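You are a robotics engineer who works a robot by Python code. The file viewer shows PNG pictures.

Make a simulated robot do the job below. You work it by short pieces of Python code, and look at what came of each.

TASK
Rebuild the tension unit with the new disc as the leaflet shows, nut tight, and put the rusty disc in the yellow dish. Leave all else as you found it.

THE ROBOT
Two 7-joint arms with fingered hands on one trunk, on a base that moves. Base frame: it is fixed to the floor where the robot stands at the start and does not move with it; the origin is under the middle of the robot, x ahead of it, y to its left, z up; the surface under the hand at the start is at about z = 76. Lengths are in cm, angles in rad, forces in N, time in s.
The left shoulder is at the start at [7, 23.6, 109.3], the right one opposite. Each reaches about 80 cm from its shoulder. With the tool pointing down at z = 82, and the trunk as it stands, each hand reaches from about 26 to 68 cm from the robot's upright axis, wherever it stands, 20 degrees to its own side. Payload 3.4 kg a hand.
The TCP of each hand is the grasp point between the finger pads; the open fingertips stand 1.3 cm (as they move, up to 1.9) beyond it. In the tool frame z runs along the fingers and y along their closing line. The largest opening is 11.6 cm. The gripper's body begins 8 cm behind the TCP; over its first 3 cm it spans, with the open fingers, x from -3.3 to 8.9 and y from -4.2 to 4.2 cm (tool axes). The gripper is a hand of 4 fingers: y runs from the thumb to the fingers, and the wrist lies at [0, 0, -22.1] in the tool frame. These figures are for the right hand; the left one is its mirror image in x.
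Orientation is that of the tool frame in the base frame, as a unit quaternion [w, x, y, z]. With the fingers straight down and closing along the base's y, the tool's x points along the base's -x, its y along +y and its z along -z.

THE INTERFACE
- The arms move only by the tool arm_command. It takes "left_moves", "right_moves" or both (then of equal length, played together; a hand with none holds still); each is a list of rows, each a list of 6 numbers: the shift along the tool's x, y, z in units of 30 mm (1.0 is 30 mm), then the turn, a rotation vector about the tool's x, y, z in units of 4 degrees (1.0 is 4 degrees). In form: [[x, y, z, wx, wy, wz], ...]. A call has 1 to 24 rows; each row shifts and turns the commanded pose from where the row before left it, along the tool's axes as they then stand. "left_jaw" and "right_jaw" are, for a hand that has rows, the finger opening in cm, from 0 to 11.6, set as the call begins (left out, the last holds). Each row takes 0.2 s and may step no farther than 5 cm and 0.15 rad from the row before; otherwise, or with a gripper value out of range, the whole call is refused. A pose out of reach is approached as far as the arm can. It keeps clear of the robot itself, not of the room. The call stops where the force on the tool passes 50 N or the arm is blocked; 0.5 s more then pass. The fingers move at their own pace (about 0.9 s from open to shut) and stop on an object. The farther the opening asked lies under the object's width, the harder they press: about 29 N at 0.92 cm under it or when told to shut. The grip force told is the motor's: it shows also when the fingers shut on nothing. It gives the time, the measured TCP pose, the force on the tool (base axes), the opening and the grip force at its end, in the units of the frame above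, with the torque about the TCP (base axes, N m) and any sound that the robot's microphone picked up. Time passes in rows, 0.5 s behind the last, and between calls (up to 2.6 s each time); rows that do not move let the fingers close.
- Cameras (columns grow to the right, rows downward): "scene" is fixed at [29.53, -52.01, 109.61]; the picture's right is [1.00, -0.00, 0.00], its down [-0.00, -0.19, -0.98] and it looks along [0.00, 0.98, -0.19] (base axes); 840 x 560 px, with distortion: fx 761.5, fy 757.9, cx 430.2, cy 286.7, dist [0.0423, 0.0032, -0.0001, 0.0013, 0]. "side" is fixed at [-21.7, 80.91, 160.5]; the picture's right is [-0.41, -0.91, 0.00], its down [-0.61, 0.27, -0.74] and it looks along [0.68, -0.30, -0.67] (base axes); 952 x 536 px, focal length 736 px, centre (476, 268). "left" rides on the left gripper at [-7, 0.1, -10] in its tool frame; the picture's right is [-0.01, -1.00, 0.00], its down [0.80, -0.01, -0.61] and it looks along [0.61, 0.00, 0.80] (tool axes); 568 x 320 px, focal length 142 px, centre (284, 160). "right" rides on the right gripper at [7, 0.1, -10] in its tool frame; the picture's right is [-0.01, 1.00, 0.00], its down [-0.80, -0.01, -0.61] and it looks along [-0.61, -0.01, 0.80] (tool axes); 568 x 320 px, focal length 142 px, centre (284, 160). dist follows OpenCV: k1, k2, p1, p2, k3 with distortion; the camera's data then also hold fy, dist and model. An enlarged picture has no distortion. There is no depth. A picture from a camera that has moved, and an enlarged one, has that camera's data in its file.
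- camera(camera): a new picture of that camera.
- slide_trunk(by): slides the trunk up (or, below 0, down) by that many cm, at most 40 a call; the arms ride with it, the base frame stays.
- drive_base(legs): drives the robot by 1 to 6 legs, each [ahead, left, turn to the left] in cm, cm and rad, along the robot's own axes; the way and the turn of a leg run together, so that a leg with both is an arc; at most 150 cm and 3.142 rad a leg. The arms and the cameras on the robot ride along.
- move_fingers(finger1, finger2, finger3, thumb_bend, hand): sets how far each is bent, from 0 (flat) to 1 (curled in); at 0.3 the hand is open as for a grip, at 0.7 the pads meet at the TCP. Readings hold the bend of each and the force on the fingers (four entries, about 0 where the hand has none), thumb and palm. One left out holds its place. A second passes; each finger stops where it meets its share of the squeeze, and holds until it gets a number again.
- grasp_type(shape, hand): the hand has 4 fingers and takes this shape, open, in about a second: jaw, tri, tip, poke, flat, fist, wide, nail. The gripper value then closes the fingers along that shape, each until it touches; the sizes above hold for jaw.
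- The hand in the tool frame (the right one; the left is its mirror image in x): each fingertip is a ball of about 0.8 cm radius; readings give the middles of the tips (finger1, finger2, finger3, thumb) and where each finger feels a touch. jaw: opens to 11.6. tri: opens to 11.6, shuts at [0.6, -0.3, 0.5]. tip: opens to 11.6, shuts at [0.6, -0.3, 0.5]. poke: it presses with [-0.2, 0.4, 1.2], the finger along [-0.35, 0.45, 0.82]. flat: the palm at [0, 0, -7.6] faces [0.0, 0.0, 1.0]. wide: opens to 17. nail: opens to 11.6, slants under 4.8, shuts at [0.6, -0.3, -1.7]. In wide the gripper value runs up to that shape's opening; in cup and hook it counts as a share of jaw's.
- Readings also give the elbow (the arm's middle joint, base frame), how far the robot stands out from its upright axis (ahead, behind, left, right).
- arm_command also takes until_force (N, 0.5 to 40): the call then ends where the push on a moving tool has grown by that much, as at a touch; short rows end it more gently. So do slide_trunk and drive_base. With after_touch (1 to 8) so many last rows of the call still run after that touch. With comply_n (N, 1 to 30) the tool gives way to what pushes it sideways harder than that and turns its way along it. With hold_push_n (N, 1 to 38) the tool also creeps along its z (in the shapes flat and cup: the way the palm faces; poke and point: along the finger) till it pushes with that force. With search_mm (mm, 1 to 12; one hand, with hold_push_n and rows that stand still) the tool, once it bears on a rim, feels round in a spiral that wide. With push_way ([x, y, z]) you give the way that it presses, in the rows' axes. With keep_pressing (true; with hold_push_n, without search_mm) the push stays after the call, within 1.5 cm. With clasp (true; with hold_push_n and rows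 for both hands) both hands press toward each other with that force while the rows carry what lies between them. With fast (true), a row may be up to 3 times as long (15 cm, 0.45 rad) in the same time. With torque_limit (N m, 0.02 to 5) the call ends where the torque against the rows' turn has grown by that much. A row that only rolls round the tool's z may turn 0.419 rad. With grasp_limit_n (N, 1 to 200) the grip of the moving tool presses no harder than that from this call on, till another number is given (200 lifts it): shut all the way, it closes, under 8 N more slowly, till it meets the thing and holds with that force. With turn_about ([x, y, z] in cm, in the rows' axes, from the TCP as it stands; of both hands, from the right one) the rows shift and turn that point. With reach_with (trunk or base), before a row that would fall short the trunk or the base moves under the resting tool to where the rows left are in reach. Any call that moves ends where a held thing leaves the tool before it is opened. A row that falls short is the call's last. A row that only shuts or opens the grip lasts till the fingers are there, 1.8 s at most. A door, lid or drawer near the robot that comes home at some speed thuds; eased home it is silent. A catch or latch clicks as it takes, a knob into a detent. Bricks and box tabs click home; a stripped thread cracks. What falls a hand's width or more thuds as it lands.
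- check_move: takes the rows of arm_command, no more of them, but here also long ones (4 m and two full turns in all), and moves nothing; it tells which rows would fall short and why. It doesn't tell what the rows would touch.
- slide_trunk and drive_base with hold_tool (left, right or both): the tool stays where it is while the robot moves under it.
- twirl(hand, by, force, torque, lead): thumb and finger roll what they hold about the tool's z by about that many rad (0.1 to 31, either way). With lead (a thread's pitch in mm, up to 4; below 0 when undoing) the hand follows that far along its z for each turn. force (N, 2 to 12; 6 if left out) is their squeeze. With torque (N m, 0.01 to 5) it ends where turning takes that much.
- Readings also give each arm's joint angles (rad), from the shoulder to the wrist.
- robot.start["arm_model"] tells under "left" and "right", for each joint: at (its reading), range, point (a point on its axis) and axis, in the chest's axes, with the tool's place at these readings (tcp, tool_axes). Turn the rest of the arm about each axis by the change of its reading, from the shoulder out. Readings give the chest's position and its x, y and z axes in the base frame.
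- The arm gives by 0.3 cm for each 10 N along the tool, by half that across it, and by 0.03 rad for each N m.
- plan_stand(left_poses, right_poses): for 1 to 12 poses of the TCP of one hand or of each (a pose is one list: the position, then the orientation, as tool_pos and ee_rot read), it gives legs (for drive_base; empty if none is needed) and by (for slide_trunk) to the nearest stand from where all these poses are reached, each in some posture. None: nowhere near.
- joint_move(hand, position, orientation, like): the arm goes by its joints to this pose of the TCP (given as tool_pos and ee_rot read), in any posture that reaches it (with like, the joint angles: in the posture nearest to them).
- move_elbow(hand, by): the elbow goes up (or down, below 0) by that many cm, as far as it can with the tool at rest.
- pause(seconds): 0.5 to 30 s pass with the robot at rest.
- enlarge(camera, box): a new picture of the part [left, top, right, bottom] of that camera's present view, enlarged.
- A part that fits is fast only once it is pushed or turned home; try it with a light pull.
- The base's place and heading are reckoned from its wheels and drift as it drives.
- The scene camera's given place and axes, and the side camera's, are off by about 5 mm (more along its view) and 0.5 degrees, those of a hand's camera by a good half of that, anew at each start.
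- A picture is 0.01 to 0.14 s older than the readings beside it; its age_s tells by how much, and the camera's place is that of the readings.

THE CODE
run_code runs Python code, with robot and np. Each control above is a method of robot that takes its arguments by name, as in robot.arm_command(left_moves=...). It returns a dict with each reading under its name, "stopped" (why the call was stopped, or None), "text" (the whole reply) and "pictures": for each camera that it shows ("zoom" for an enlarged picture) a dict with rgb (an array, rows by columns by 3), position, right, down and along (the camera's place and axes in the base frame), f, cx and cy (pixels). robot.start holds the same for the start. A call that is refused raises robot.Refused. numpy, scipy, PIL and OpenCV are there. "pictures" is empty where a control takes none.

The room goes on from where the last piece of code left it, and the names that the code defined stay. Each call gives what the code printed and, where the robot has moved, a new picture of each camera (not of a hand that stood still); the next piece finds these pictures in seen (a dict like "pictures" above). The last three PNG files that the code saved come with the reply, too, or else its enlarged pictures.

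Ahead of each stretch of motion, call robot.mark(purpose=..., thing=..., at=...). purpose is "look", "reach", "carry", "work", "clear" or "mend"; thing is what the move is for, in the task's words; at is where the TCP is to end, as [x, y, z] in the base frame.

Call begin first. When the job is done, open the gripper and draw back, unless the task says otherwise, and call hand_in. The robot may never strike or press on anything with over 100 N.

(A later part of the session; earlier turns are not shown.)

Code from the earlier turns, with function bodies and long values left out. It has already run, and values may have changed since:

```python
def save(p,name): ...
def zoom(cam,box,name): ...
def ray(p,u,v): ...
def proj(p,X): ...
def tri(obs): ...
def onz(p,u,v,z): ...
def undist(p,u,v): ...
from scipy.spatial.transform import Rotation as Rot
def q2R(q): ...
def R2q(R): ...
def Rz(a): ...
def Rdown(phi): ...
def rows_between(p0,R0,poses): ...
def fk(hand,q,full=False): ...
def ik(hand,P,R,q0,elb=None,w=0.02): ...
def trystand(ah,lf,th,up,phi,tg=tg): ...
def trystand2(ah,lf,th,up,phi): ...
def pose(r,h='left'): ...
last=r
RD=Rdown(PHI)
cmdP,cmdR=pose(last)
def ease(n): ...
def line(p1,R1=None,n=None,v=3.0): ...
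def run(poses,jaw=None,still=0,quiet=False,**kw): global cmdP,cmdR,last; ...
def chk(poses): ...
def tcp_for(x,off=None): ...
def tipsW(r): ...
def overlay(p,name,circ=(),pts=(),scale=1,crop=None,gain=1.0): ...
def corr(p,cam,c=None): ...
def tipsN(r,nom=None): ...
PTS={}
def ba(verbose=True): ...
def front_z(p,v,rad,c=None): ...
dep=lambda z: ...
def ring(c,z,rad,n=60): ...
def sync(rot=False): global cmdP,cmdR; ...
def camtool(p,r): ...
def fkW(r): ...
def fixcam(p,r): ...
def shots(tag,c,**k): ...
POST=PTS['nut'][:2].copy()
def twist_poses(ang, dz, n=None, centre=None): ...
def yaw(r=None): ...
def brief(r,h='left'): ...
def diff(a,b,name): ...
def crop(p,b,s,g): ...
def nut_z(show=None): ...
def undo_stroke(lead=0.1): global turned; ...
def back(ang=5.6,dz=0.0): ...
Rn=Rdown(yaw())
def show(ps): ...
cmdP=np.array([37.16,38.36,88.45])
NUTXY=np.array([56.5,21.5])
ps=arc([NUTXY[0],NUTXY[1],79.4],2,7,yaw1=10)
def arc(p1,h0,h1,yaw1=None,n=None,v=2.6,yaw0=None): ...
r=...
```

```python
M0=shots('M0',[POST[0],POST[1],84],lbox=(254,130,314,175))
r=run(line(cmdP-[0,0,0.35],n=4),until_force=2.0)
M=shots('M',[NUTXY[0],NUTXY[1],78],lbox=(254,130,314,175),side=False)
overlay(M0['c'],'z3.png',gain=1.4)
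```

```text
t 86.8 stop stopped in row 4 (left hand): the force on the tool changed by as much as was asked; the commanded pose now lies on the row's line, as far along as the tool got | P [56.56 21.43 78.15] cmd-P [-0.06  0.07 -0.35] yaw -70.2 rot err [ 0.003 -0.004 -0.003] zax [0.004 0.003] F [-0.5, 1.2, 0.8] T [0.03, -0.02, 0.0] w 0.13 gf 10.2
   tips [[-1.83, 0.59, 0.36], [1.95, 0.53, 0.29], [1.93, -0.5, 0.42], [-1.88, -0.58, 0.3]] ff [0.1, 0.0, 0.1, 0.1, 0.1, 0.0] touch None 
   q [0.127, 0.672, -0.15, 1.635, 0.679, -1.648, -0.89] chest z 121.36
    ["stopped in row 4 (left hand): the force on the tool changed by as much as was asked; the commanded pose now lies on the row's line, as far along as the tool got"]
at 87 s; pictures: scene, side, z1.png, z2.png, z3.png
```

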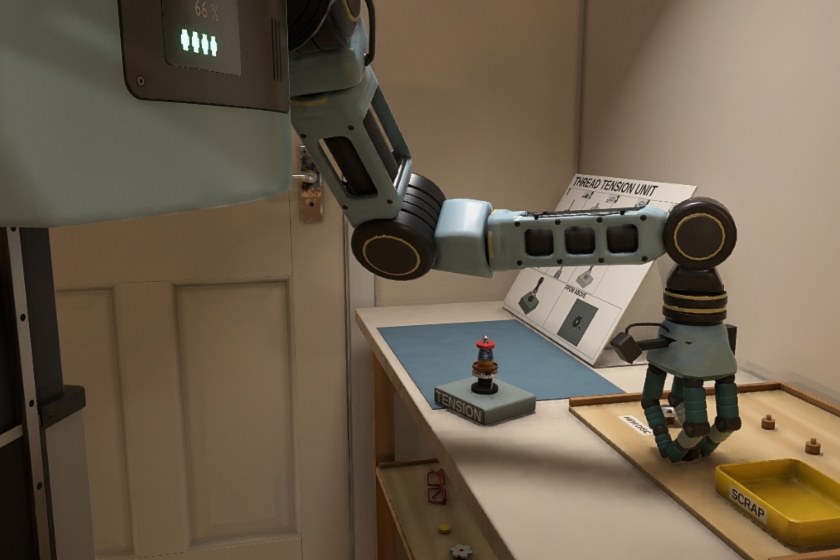

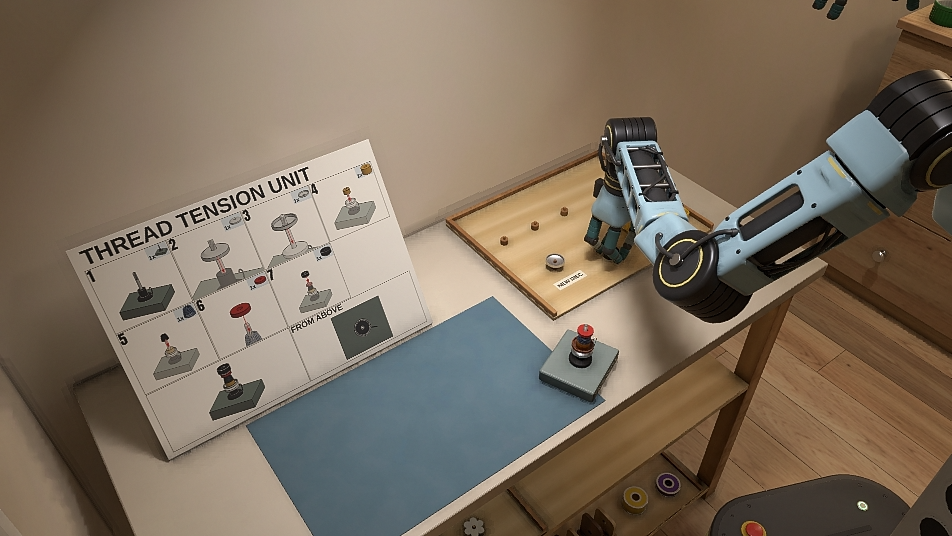

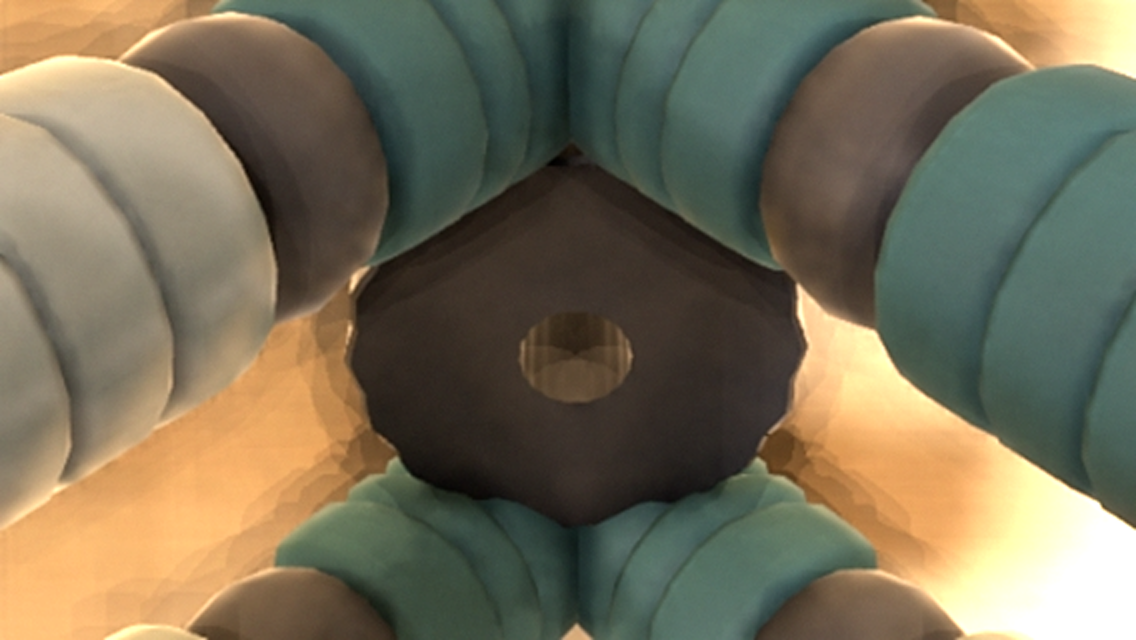

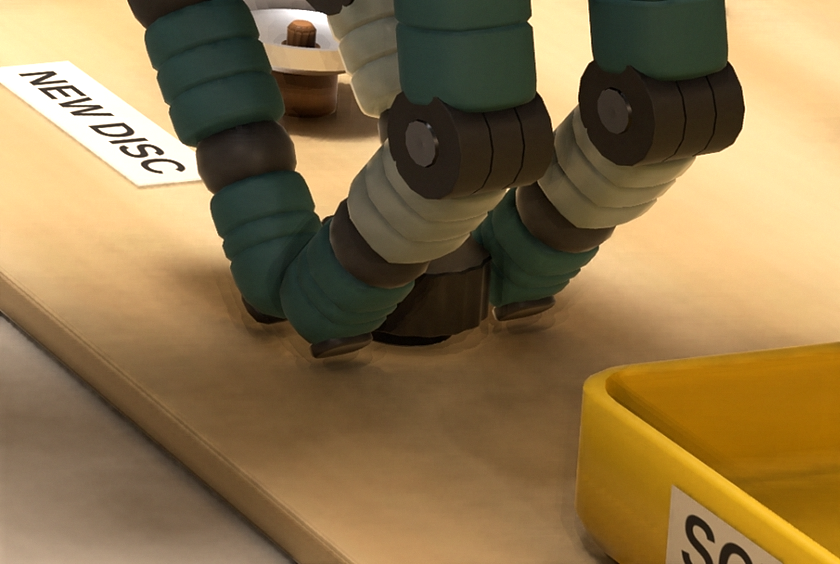

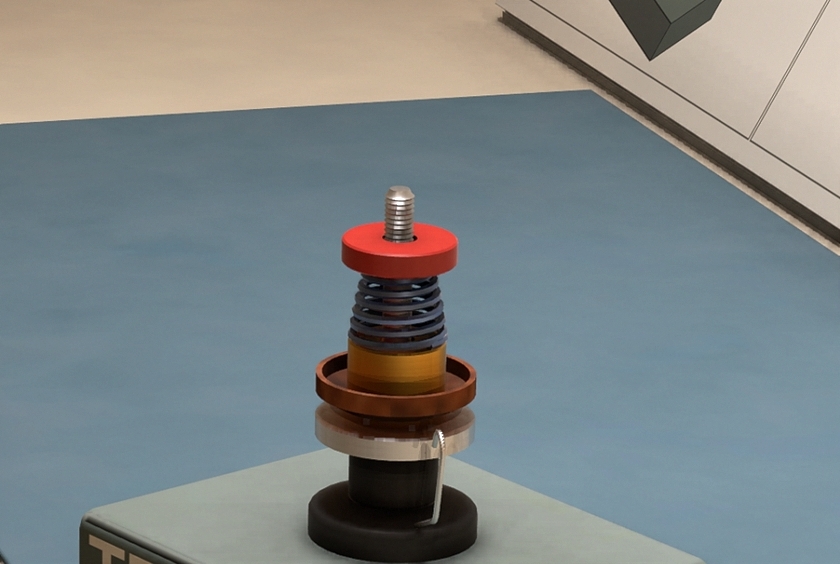

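```python
Pc=zoom('scene',[466,326,506,366],'z1.png'); Ps=zoom('side',[565,318,605,350],'z2.png')
cc=corr(Pc,'scene'); cs=corr(Ps,'side')
P_=[37.22,38.41]
overlay(cc,'z1.png',pts=ring(P_,85.5,0.18,16)+ring(P_,84.5,1.135)+ring(P_,84.04,1.135),gain=1.3)
overlay(cs,'z2.png',pts=ring(P_,85.5,0.18,16)+ring(P_,84.5,1.135)+ring(P_,81.79,1.59),gain=1.5)
```

```text
at 87 s; pictures: z1.png, z2.png
```

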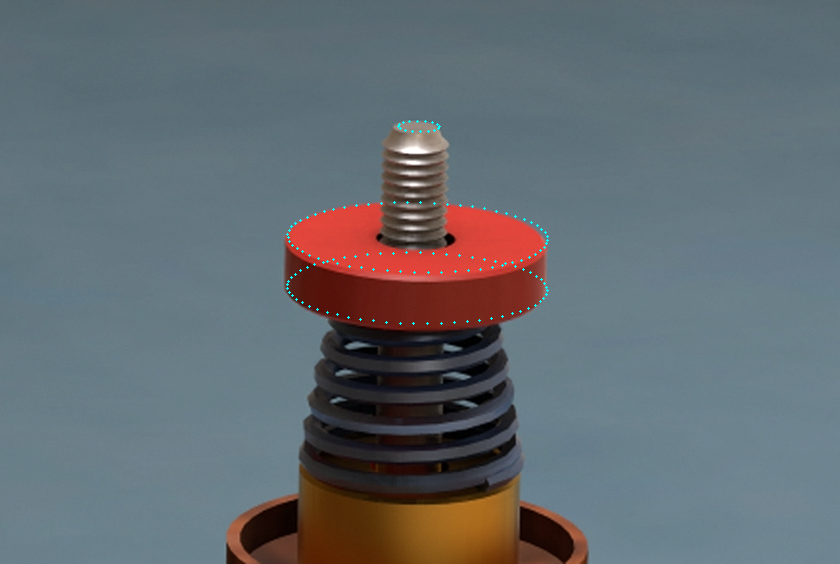

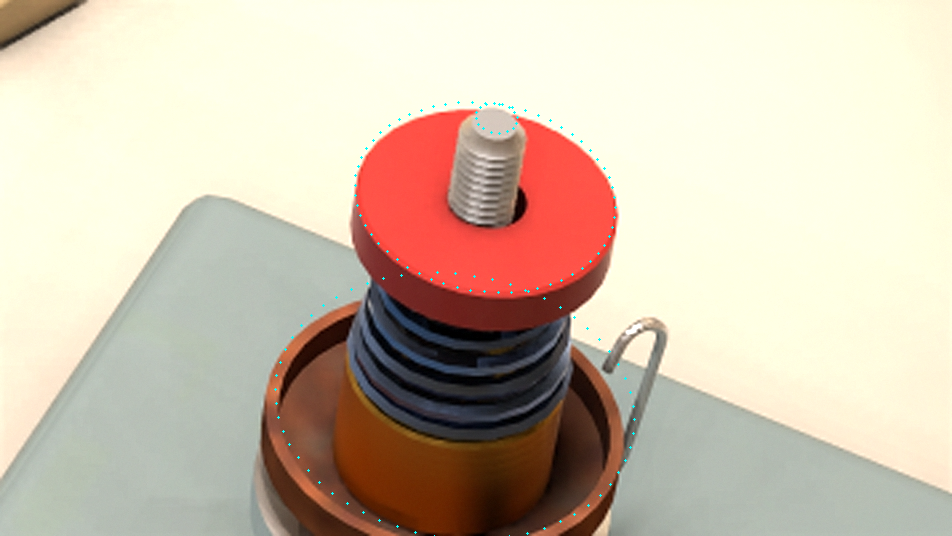

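```python
POST=np.array([37.19,38.42])
sync(True); cmdR=Rdown(yaw())@np.eye(3) if False else cmdR
PIN=np.array([-1.9,0,0.45])
def blend_to(ps,Rend):
    # spread the small leftover turn over the rows so the path ends exactly at Rend
    E=Rot.from_matrix(Rend@ps[-1][1].T).as_rotvec(); n=len(ps)
    return [(p,Rot.from_rotvec(E*(i+1)/n).as_matrix()@R) for i,(p,R) in enumerate(ps)]
robot.mark(purpose="clear",thing="nut",at=[56.5,21.4,81.5])
r=run([(cmdP,cmdR)]*2+line(cmdP+[0,0,2.2],n=3),jaw=3.3)
hov=tcp_for([POST[0],POST[1],86.9])
robot.mark(purpose="reach",thing="red washer",at=[float(v) for v in tcp_for([POST[0],POST[1],84.23])])
ps=blend_to(arc(hov,9,3.5,yaw1=10),RD); show(ps)
r=run(ps)
N=shots('N',[POST[0],POST[1],85.5],lbox=(224,85,344,175))
```

```text
t 89.0 stop None | P [56.65 21.42 80.3 ] cmd-P [-0.09  0.01  0.05] yaw -70.2 rot err [ 0. -0. -0.] zax [0.004 0.003] F [0.5, 0.2, 0.3] T [-0.03, 0.0, 0.03] w 3.45 gf 0.0
   tips [[-1.85, 2.54, 0.4], [1.87, 2.51, 0.38], [1.9, -2.47, 0.51], [-1.92, -2.38, 0.42]] ff [0.0, 0.0, 0.1, 0.0, 0.0, 0.1] touch None 
   q [0.136, 0.691, -0.129, 1.688, 0.703, -1.705, -0.873] chest z 121.37
[[56.5, 21.5, 81.2], [56.1, 21.9, 82.6], [55.1, 22.9, 84.3], [53.4, 24.4, 85.8], [51.3, 26.5, 87.0], [48.9, 28.7, 87.9], [46.5, 31.1, 88.6], [44.0, 33.4, 89.0], [41.7, 35.6, 89.1], [39.8, 37.5, 89.0], [38.2, 39.0, 88.6], [37.2, 40.0, 88.0], [36.9, 40.3, 87.4]]
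t 92.1 stop None | P [36.74 40.25 87.39] cmd-P [ 0.12   0.041 -0.04 ] yaw 10.0 rot err [ 0.002 -0.001 -0.   ] zax [0.001 0.002] F [0.0, -0.6, -0.2] T [0.01, 0.02, 0.0] w 3.45 gf 0.3
   tips [[-1.85, 2.54, 0.4], [1.87, 2.51, 0.38], [1.9, -2.47, 0.51], [-1.92, -2.38, 0.42]] ff [0.1, 0.0, 0.1, 0.1, 0.0, 0.0] touch None 
   q [-0.782, 0.565, 0.951, 2.101, 0.948, -1.785, 0.016] chest z 121.41
at 92 s; pictures: scene, left, side, z1.png, z2.png, z3.png
```

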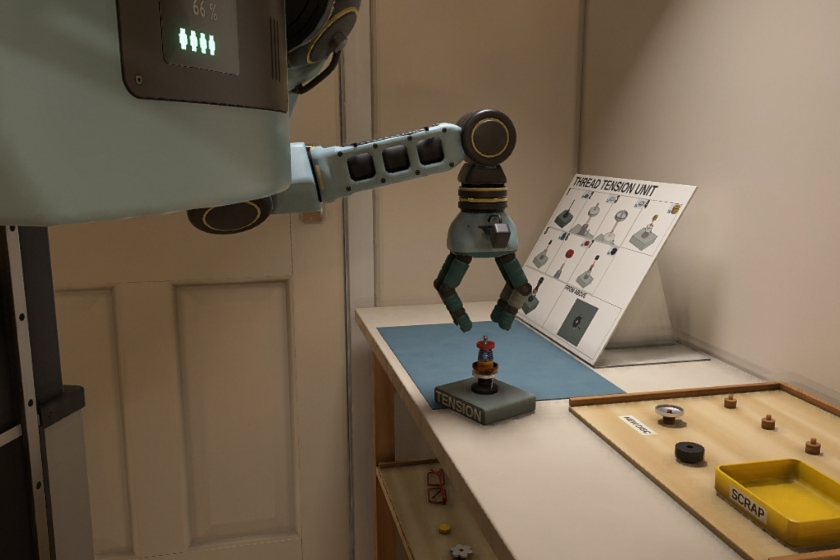

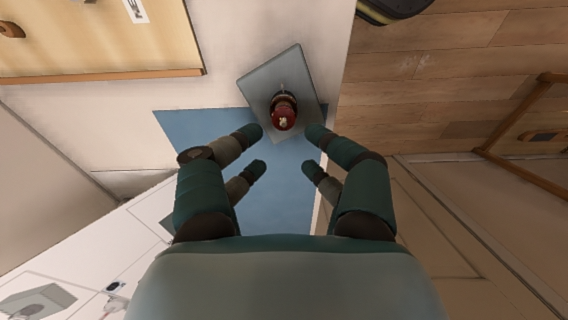

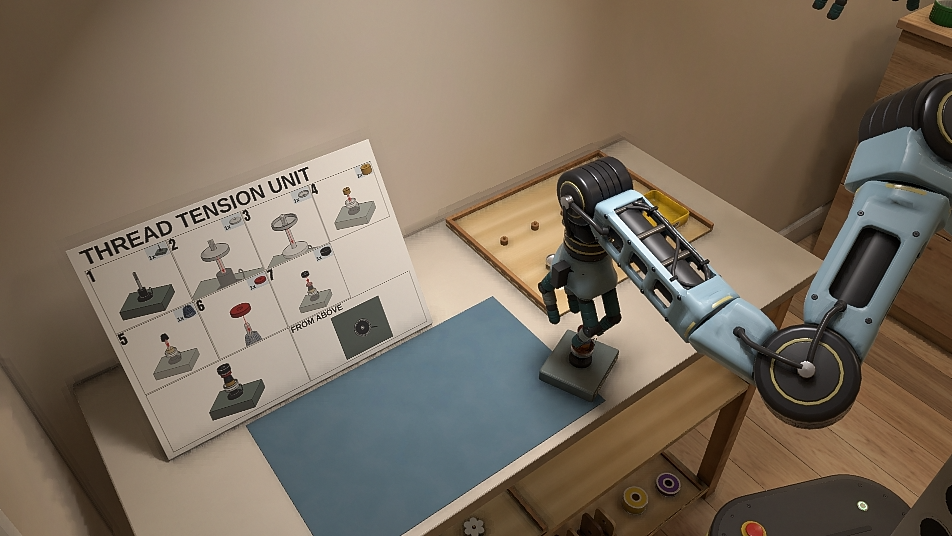

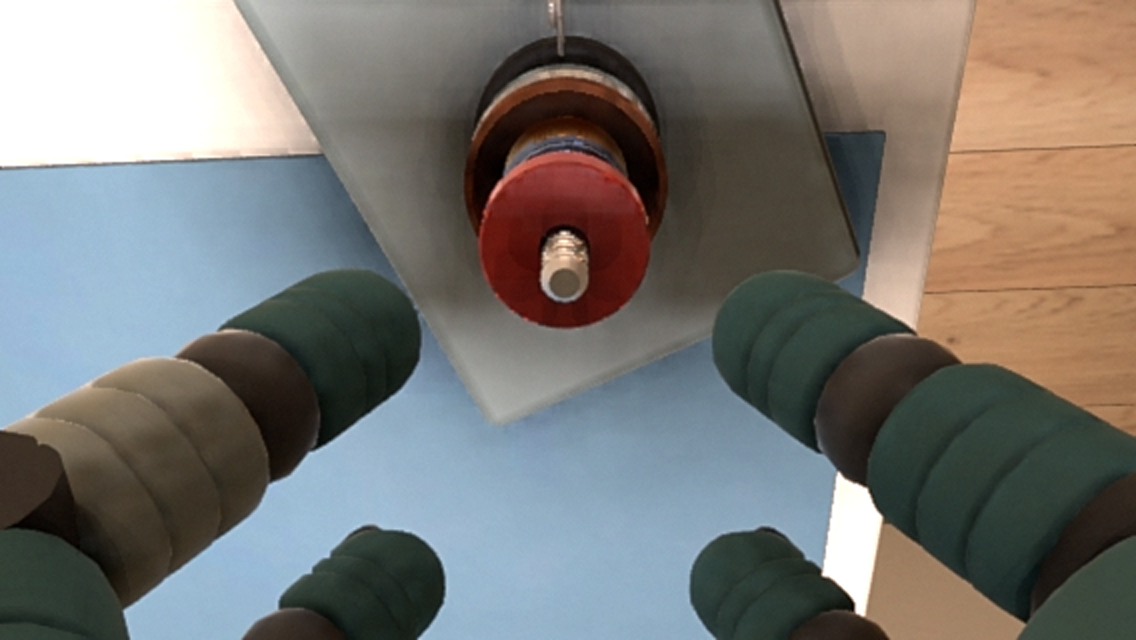

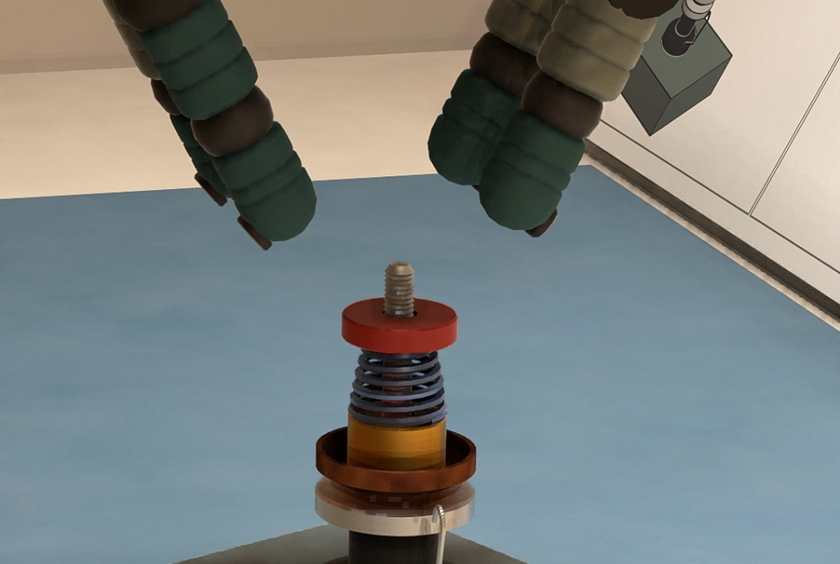

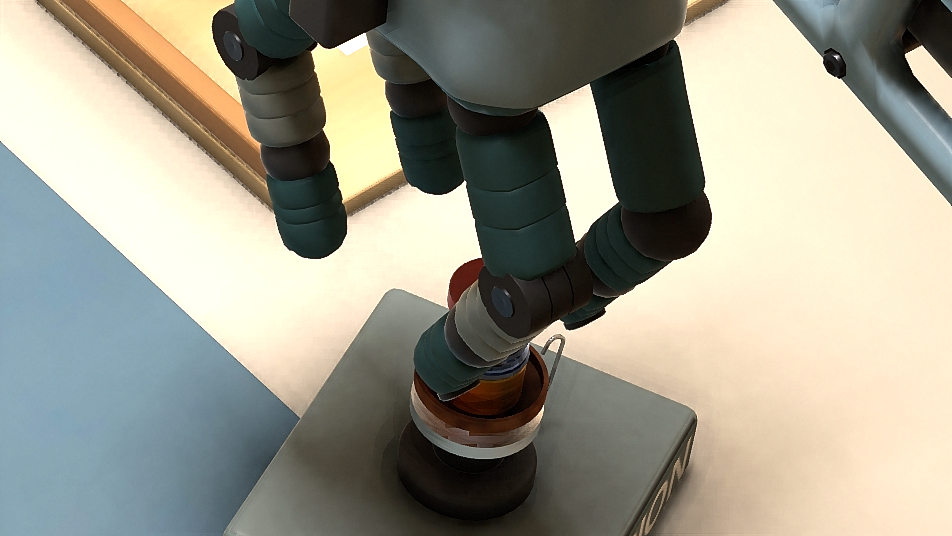

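```python
def intool(o,u,v,z,s=2):
    p=corr(o['l'],'left'); X=onz(p,u/s,v/s,z); P,R=pose(o['state']); return X,R.T@(X-P)
X,xt=intool(N,564.5,282,85.48); print(X,xt)
d=cmdR@np.array([xt[0]+1.88,xt[1]-0.03,0]); d[2]=84.23+0.45-pose(last)[0][2]; print('shift',d)
r=run(line(cmdP+d,n=5))
O=shots('O',[POST[0],POST[1],84.5],lbox=(239,100,329,160))
P,R=pose(last); tw=tipsW(last)
overlay(corr(O['c'],'scene'),'z2.png',[(t,0.8) for t in tw],gain=1.5)
```

```text
[37.162 38.335 85.48 ] [-1.962  0.081  1.908]
shift [ 0.064 -0.072 -2.71 ]
t 93.5 stop None | P [36.73 40.23 84.68] cmd-P [ 0.194 -0.011 -0.04 ] yaw 10.0 rot err [ 0.003  0.    -0.   ] zax [-0.     0.003] F [-0.5, -0.1, 1.0] T [-0.02, 0.03, -0.03] w 3.45 gf 0.0
   tips [[-1.85, 2.54, 0.4], [1.87, 2.51, 0.38], [1.9, -2.47, 0.51], [-1.92, -2.38, 0.42]] ff [0.0, 0.0, 0.0, 0.0, 0.0, 0.0] touch None 
   q [-0.792, 0.557, 0.881, 2.061, 0.911, -1.703, 0.012] chest z 121.44
at 94 s; pictures: scene, left, side, z1.png, z3.png, z2.png
```

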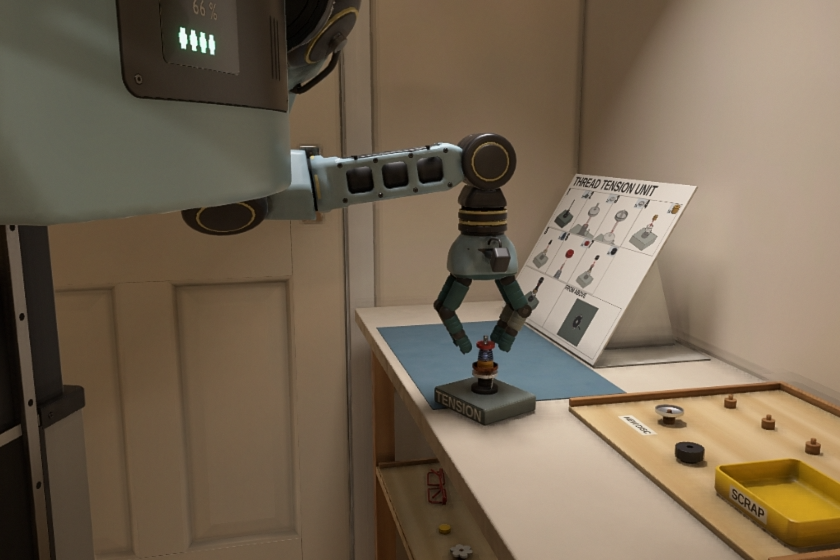

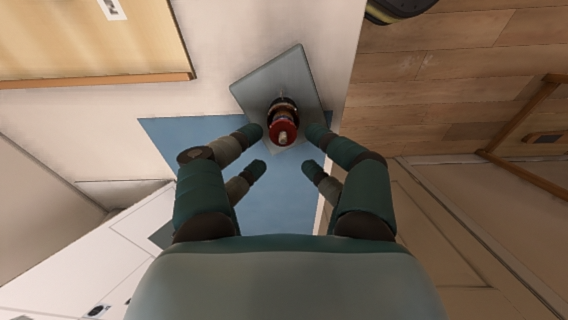

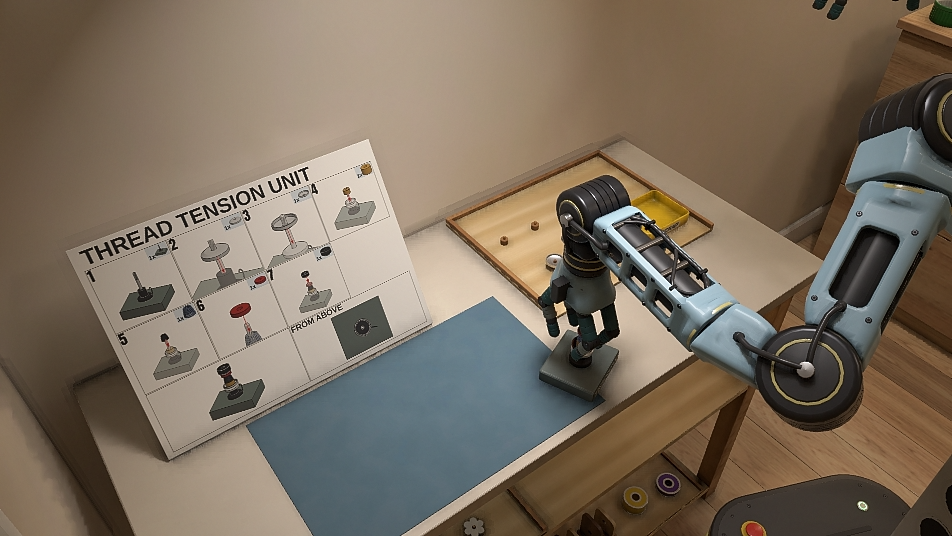

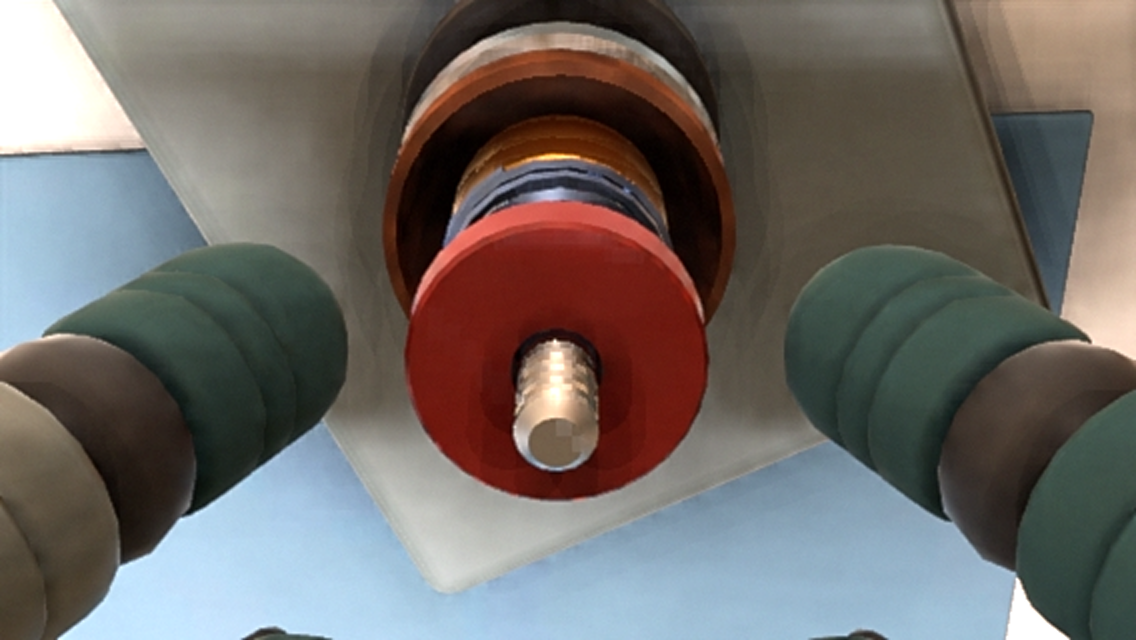

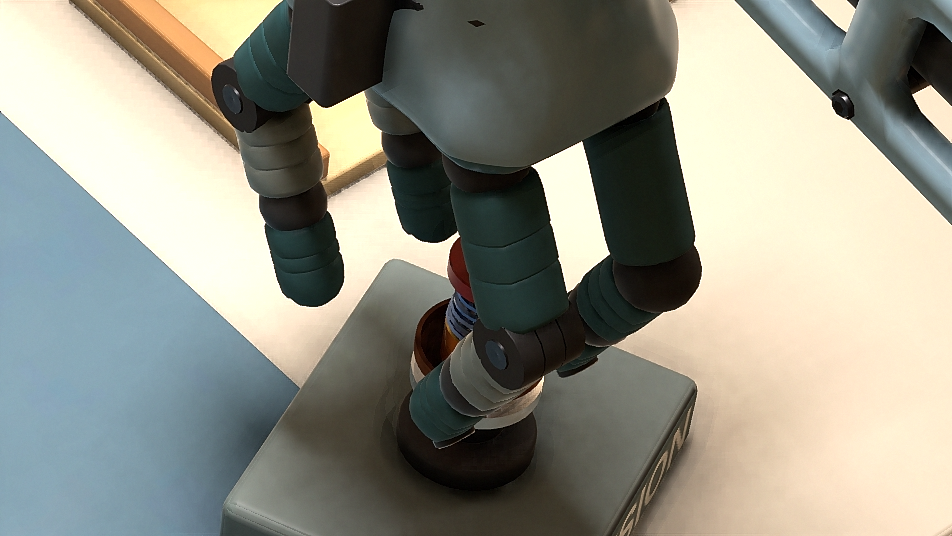

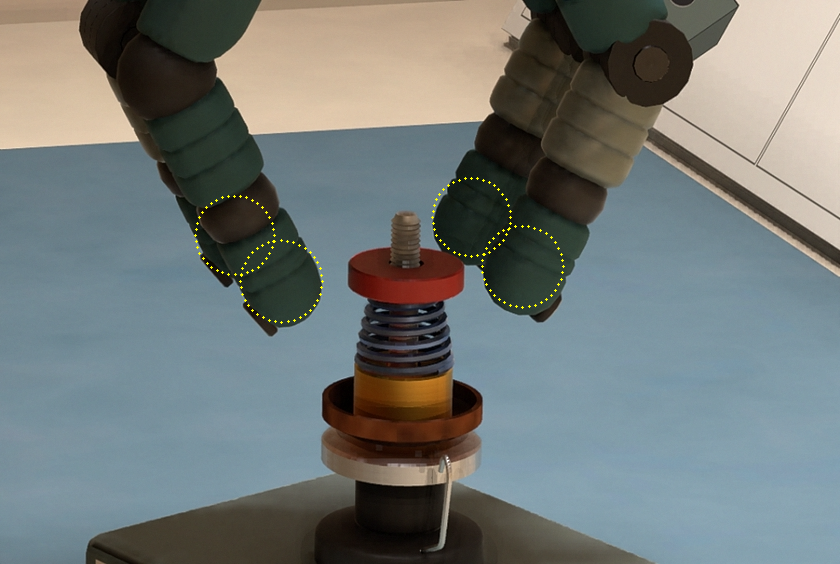

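```python
d=cmdR@np.array([0,0.05,-0.08])
r=run(line(cmdP+d,n=2),jaw=0,still=5,grasp_limit_n=5)
Q=shots('Q',[POST[0],POST[1],84.5],lbox=(239,100,329,160))
```

```text
t 96.2 stop None | P [36.85 40.09 84.68] cmd-P [0.123 0.138 0.04 ] yaw 10.0 rot err [ 0.004 -0.001 -0.   ] zax [0.001 0.004] F [-0.01, 0.14, 0.08] T [-0.05, -0.01, -0.01] w 1.29 gf 5.0
   tips [[-1.96, 1.65, 0.39], [1.86, 0.7, 0.5], [1.84, -0.56, 0.5], [-1.95, -1.78, 0.44]] ff [4.4, 0.0, 0.0, 0.0, 4.4, 0.1] touch [[-1.84, 1.2, 0.43], None, None, [-1.87, -1.2, 0.42]] 
   q [-0.789, 0.559, 0.881, 2.058, 0.911, -1.703, 0.012] chest z 121.44
at 96 s; pictures: scene, left, side, z1.png, z2.png, z3.png
```

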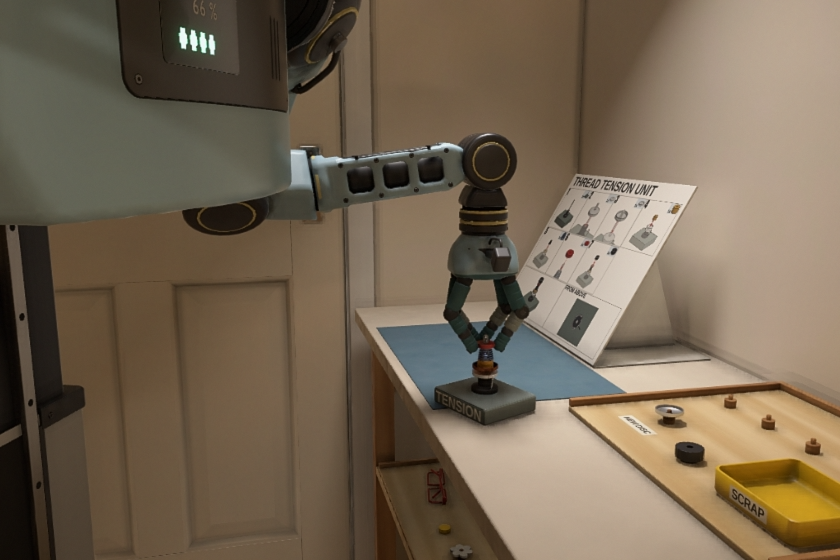

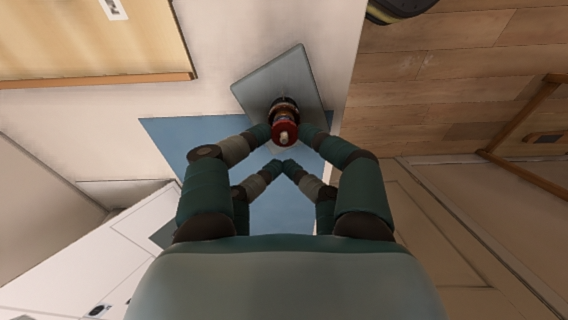

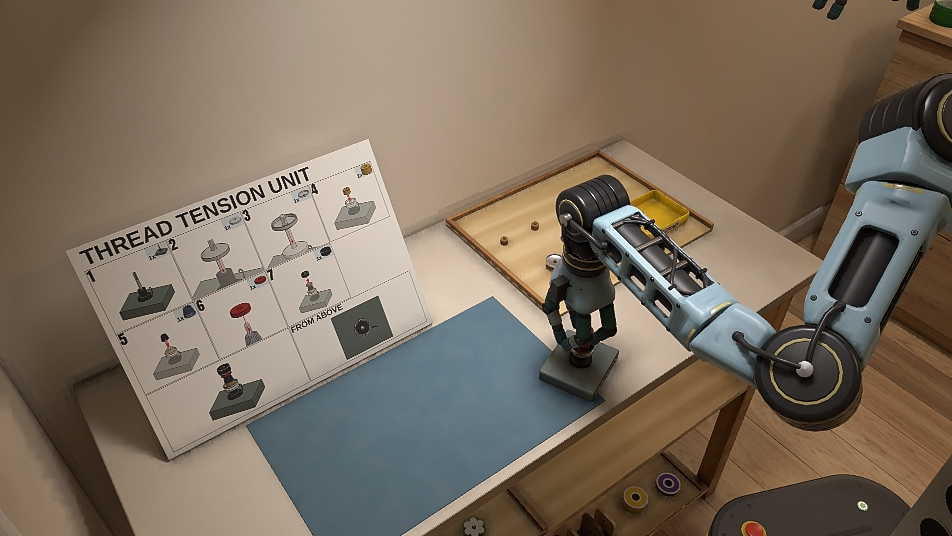

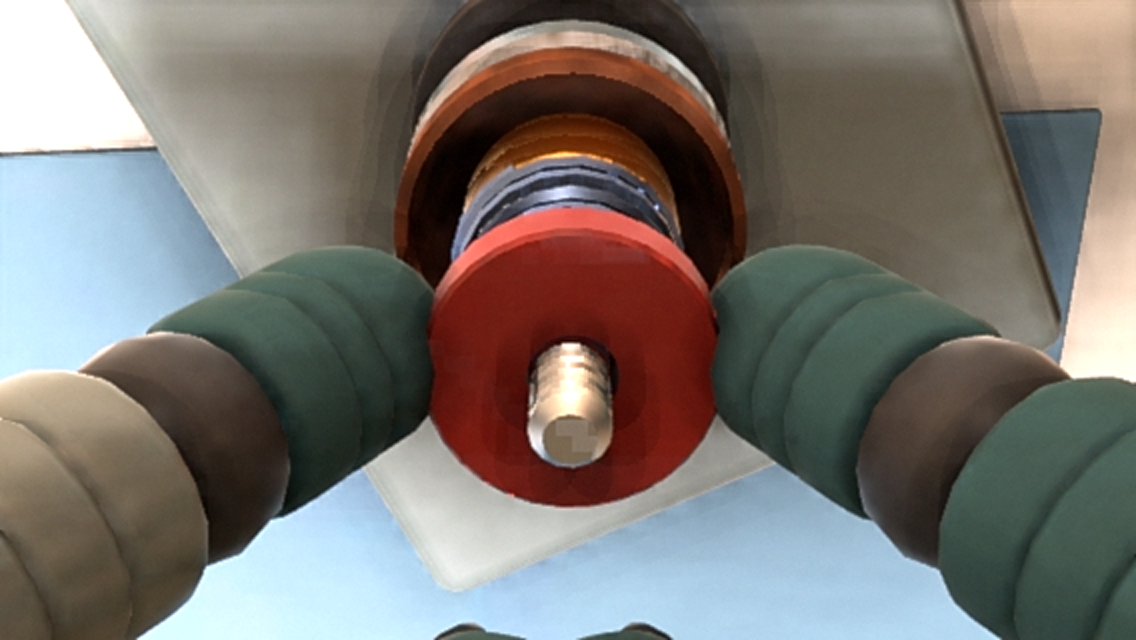

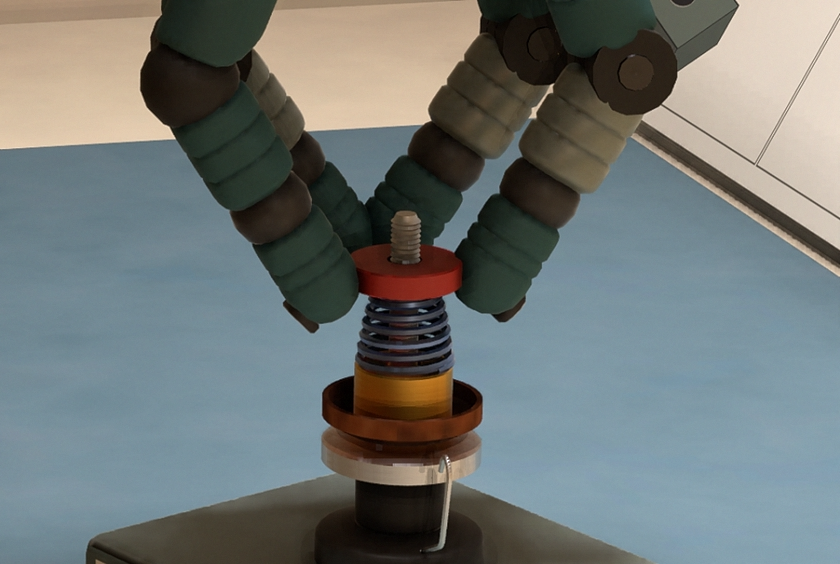

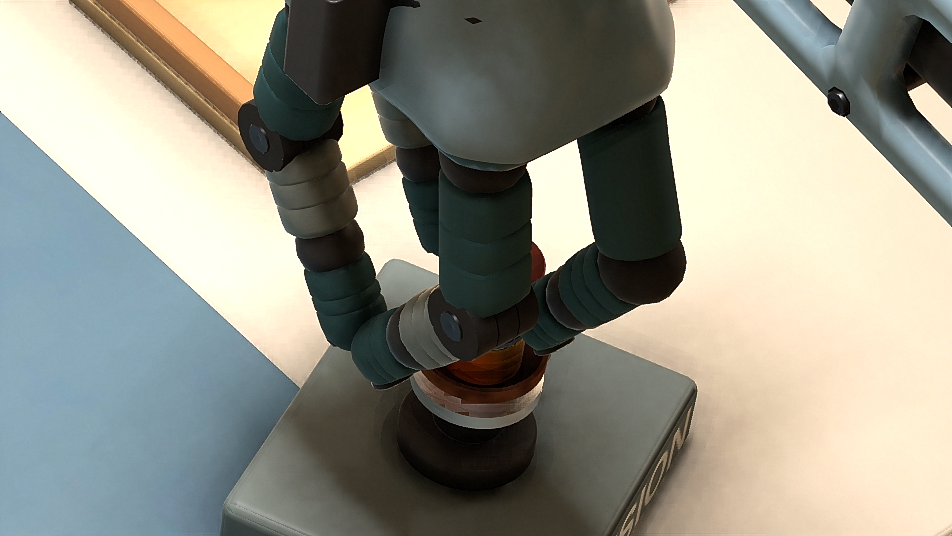

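```python
W_IN=np.array([-1.88,-0.03,0.65])   # washer's bottom centre in the tool frame
pg=PTS['peg3']
hov=tcp_for([pg[0],pg[1],pg[2]+0.6],W_IN)
robot.mark(purpose="carry",thing="red washer, to a peg on the tray",at=[float(v) for v in hov-[0,0,1.2]])
r=run(line(cmdP+[0,0,2.2],n=5),until_force=4)
if r['stopped'] is None:
    Q2=shots('Q2',[POST[0],POST[1],85.5],lbox=(239,100,329,160),side=False)
    print(r['left_finger forces'])
    if min(r['left_finger forces'][0],r['left_finger forces'][4])>1.5:
        ps=blend_to(arc(hov,2.5,8),RD); show(ps)
        r=run(ps)
        R1=shots('R1',pg,lbox=(239,95,329,155))
```

```text
t 97.8 stop None | P [37.11 40.15 86.85] cmd-P [-0.137  0.078  0.07 ] yaw 10.0 rot err [ 0.004 -0.001 -0.   ] zax [0.001 0.004] F [-0.6, -0.2, 1.1] T [0.0, 0.03, 0.01] w 1.29 gf 5.2
   tips [[-1.96, 1.65, 0.39], [1.86, 0.7, 0.5], [1.84, -0.56, 0.5], [-1.81, -1.63, 0.36]] ff [4.0, 0.0, 0.0, 0.1, 4.1, 0.1] touch [[-1.79, 1.12, 0.4], None, None, [-1.9, -1.14, 0.42]] 
   q [-0.791, 0.572, 0.935, 2.096, 0.946, -1.765, 0.024] chest z 121.44
[4.0, 0.0, 0.0, 0.1, 4.1, 0.1]
[[37.5, 40.0, 87.4], [38.7, 39.4, 87.7], [40.5, 38.6, 87.9], [42.7, 37.6, 88.0], [45.2, 36.4, 87.9], [48.1, 35.1, 87.7], [51.2, 33.7, 87.4], [54.4, 32.2, 87.0], [57.6, 30.8, 86.5], [60.6, 29.4, 85.7], [63.4, 28.1, 84.9], [65.8, 27.0, 83.9], [67.8, 26.1, 82.8], [69.1, 25.5, 81.5], [69.7, 25.2, 80.3], [69.8, 25.1, 79.5]]
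t 101.4 stop None | P [69.86 25.2  79.58] cmd-P [-0.043 -0.054 -0.044] yaw 10.1 rot err [0.001 0.002 0.002] zax [-0.002  0.001] F [0.0, -0.2, -0.7] T [0.02, 0.02, -0.02] w 1.29 gf 4.7
   tips [[-1.96, 1.65, 0.39], [1.86, 0.7, 0.5], [1.84, -0.56, 0.5], [-1.81, -1.63, 0.36]] ff [4.0, 0.0, 0.1, 0.0, 4.0, 0.0] touch [[-1.81, 0.98, 0.34], None, None, [-1.91, -1.17, 0.45]] 
   q [0.808, 0.569, -0.45, 0.754, 0.71, -1.48, 0.213] chest z 121.33
at 101 s; pictures: scene, left, side, z1.png, z2.png, z3.png
```

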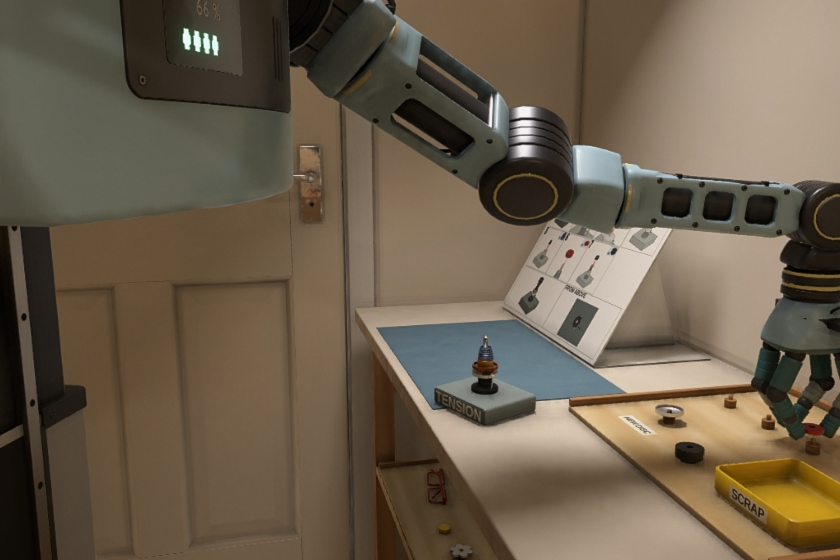

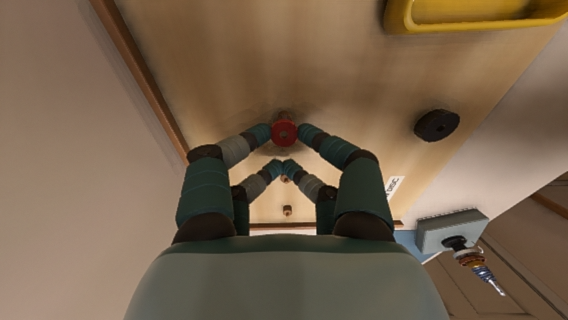

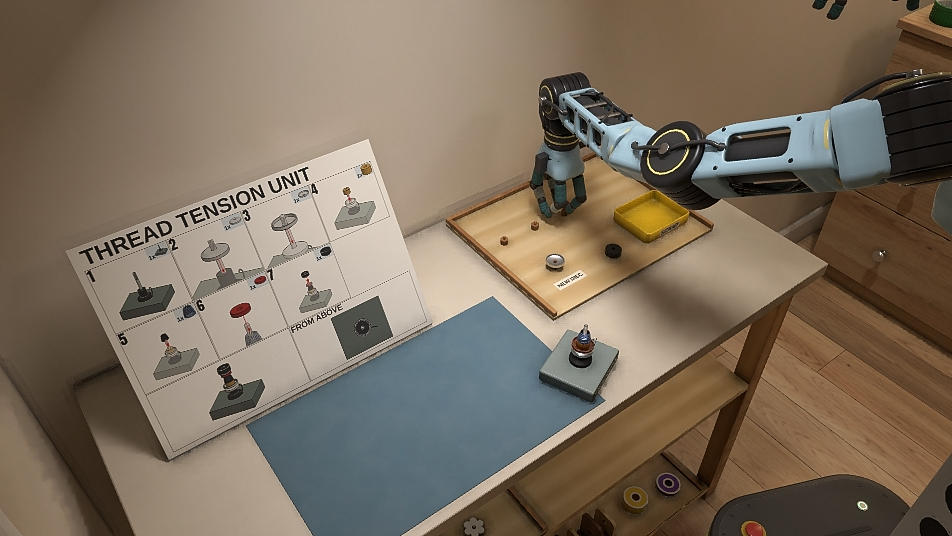

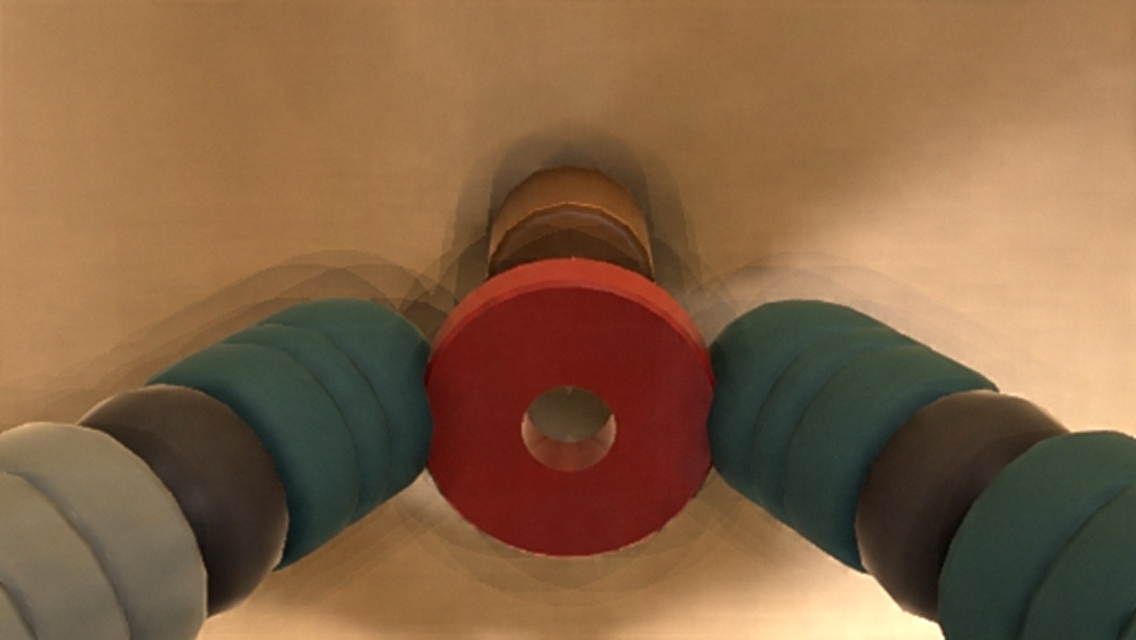

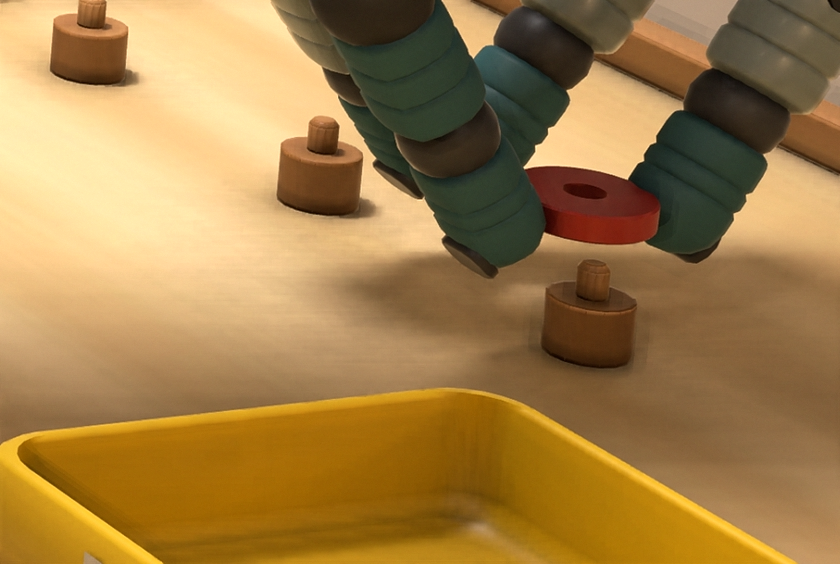

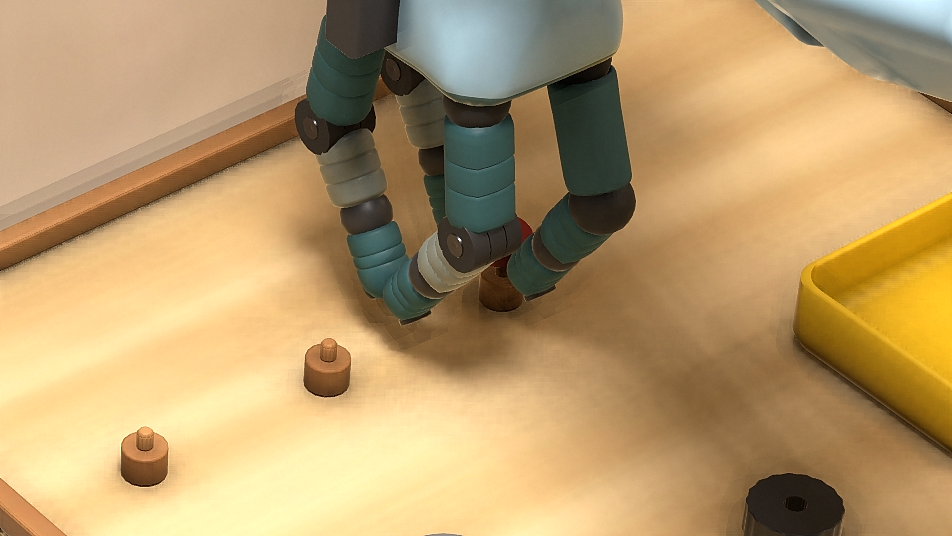

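```python
o=R1; cl=corr(o['l'],'left'); cs=corr(o['c'],'scene'); P,R=pose(o['state'])
Xw,res=tri([(cl,569/2,428.5/2),(cs,585,191)]); print('washer hole',Xw,res,'tool',R.T@(Xw-P))
for zt in (0.1,0.2,0.3): 
    X=onz(cl,569/2,428.5/2,P[2]-zt); print(zt,X,R.T@(X-P),proj(cs,X))
tx=R[:,0]
for z,v,rad in [(76.5,167,0.69),(77.65,204,0.69)]:
    X=onz(cl,569/2,v/2,z)+tx*rad; print('peg by edge',X,proj(cs,[X[0],X[1],78.27]))
overlay(cl,'z1.png',pts=ring(pg,76.5,0.69)+ring(pg,77.65,0.69)+ring(Xw,Xw[2],1.135)+ring(Xw,Xw[2],0.345,20),scale=2,gain=1.8)
zc=corr(zoom('scene',[790,412,840,460],'z0.png'),'scene')
overlay(zc,'z2.png',pts=ring(pg,76.5,0.69)+ring(pg,77.65,0.69)+ring(pg,78.27,0.16,12)+ring(Xw,Xw[2],1.135)+ring(Xw,Xw[2],0.345,20),gain=1.5)
zs=corr(zoom('side',[545,192,585,222],'z0.png'),'side')
overlay(zs,'z3.png',pts=ring(pg,76.5,0.69)+ring(pg,77.65,0.69)+ring(Xw,Xw[2],1.135),gain=2)
```

```text
washer hole [70.099 23.515 79.411] [0.13 0.13] tool [-1.701 -0.061  0.167]
0.1 [70.208 23.388 79.48 ] [-1.845  0.023  0.097] [602.925 193.922]
0.2 [70.198 23.438 79.38 ] [-1.794  0.023  0.197] [600.3   198.416]
0.3 [70.188 23.489 79.28 ] [-1.743  0.022  0.297] [597.679 202.903]
peg by edge [70.267 23.099 76.501] [608.157 268.472]
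peg by edge [70.282 23.024 77.651] [611.27  270.222]
at 101 s; pictures: z2.png, z0.png, z3.png
```

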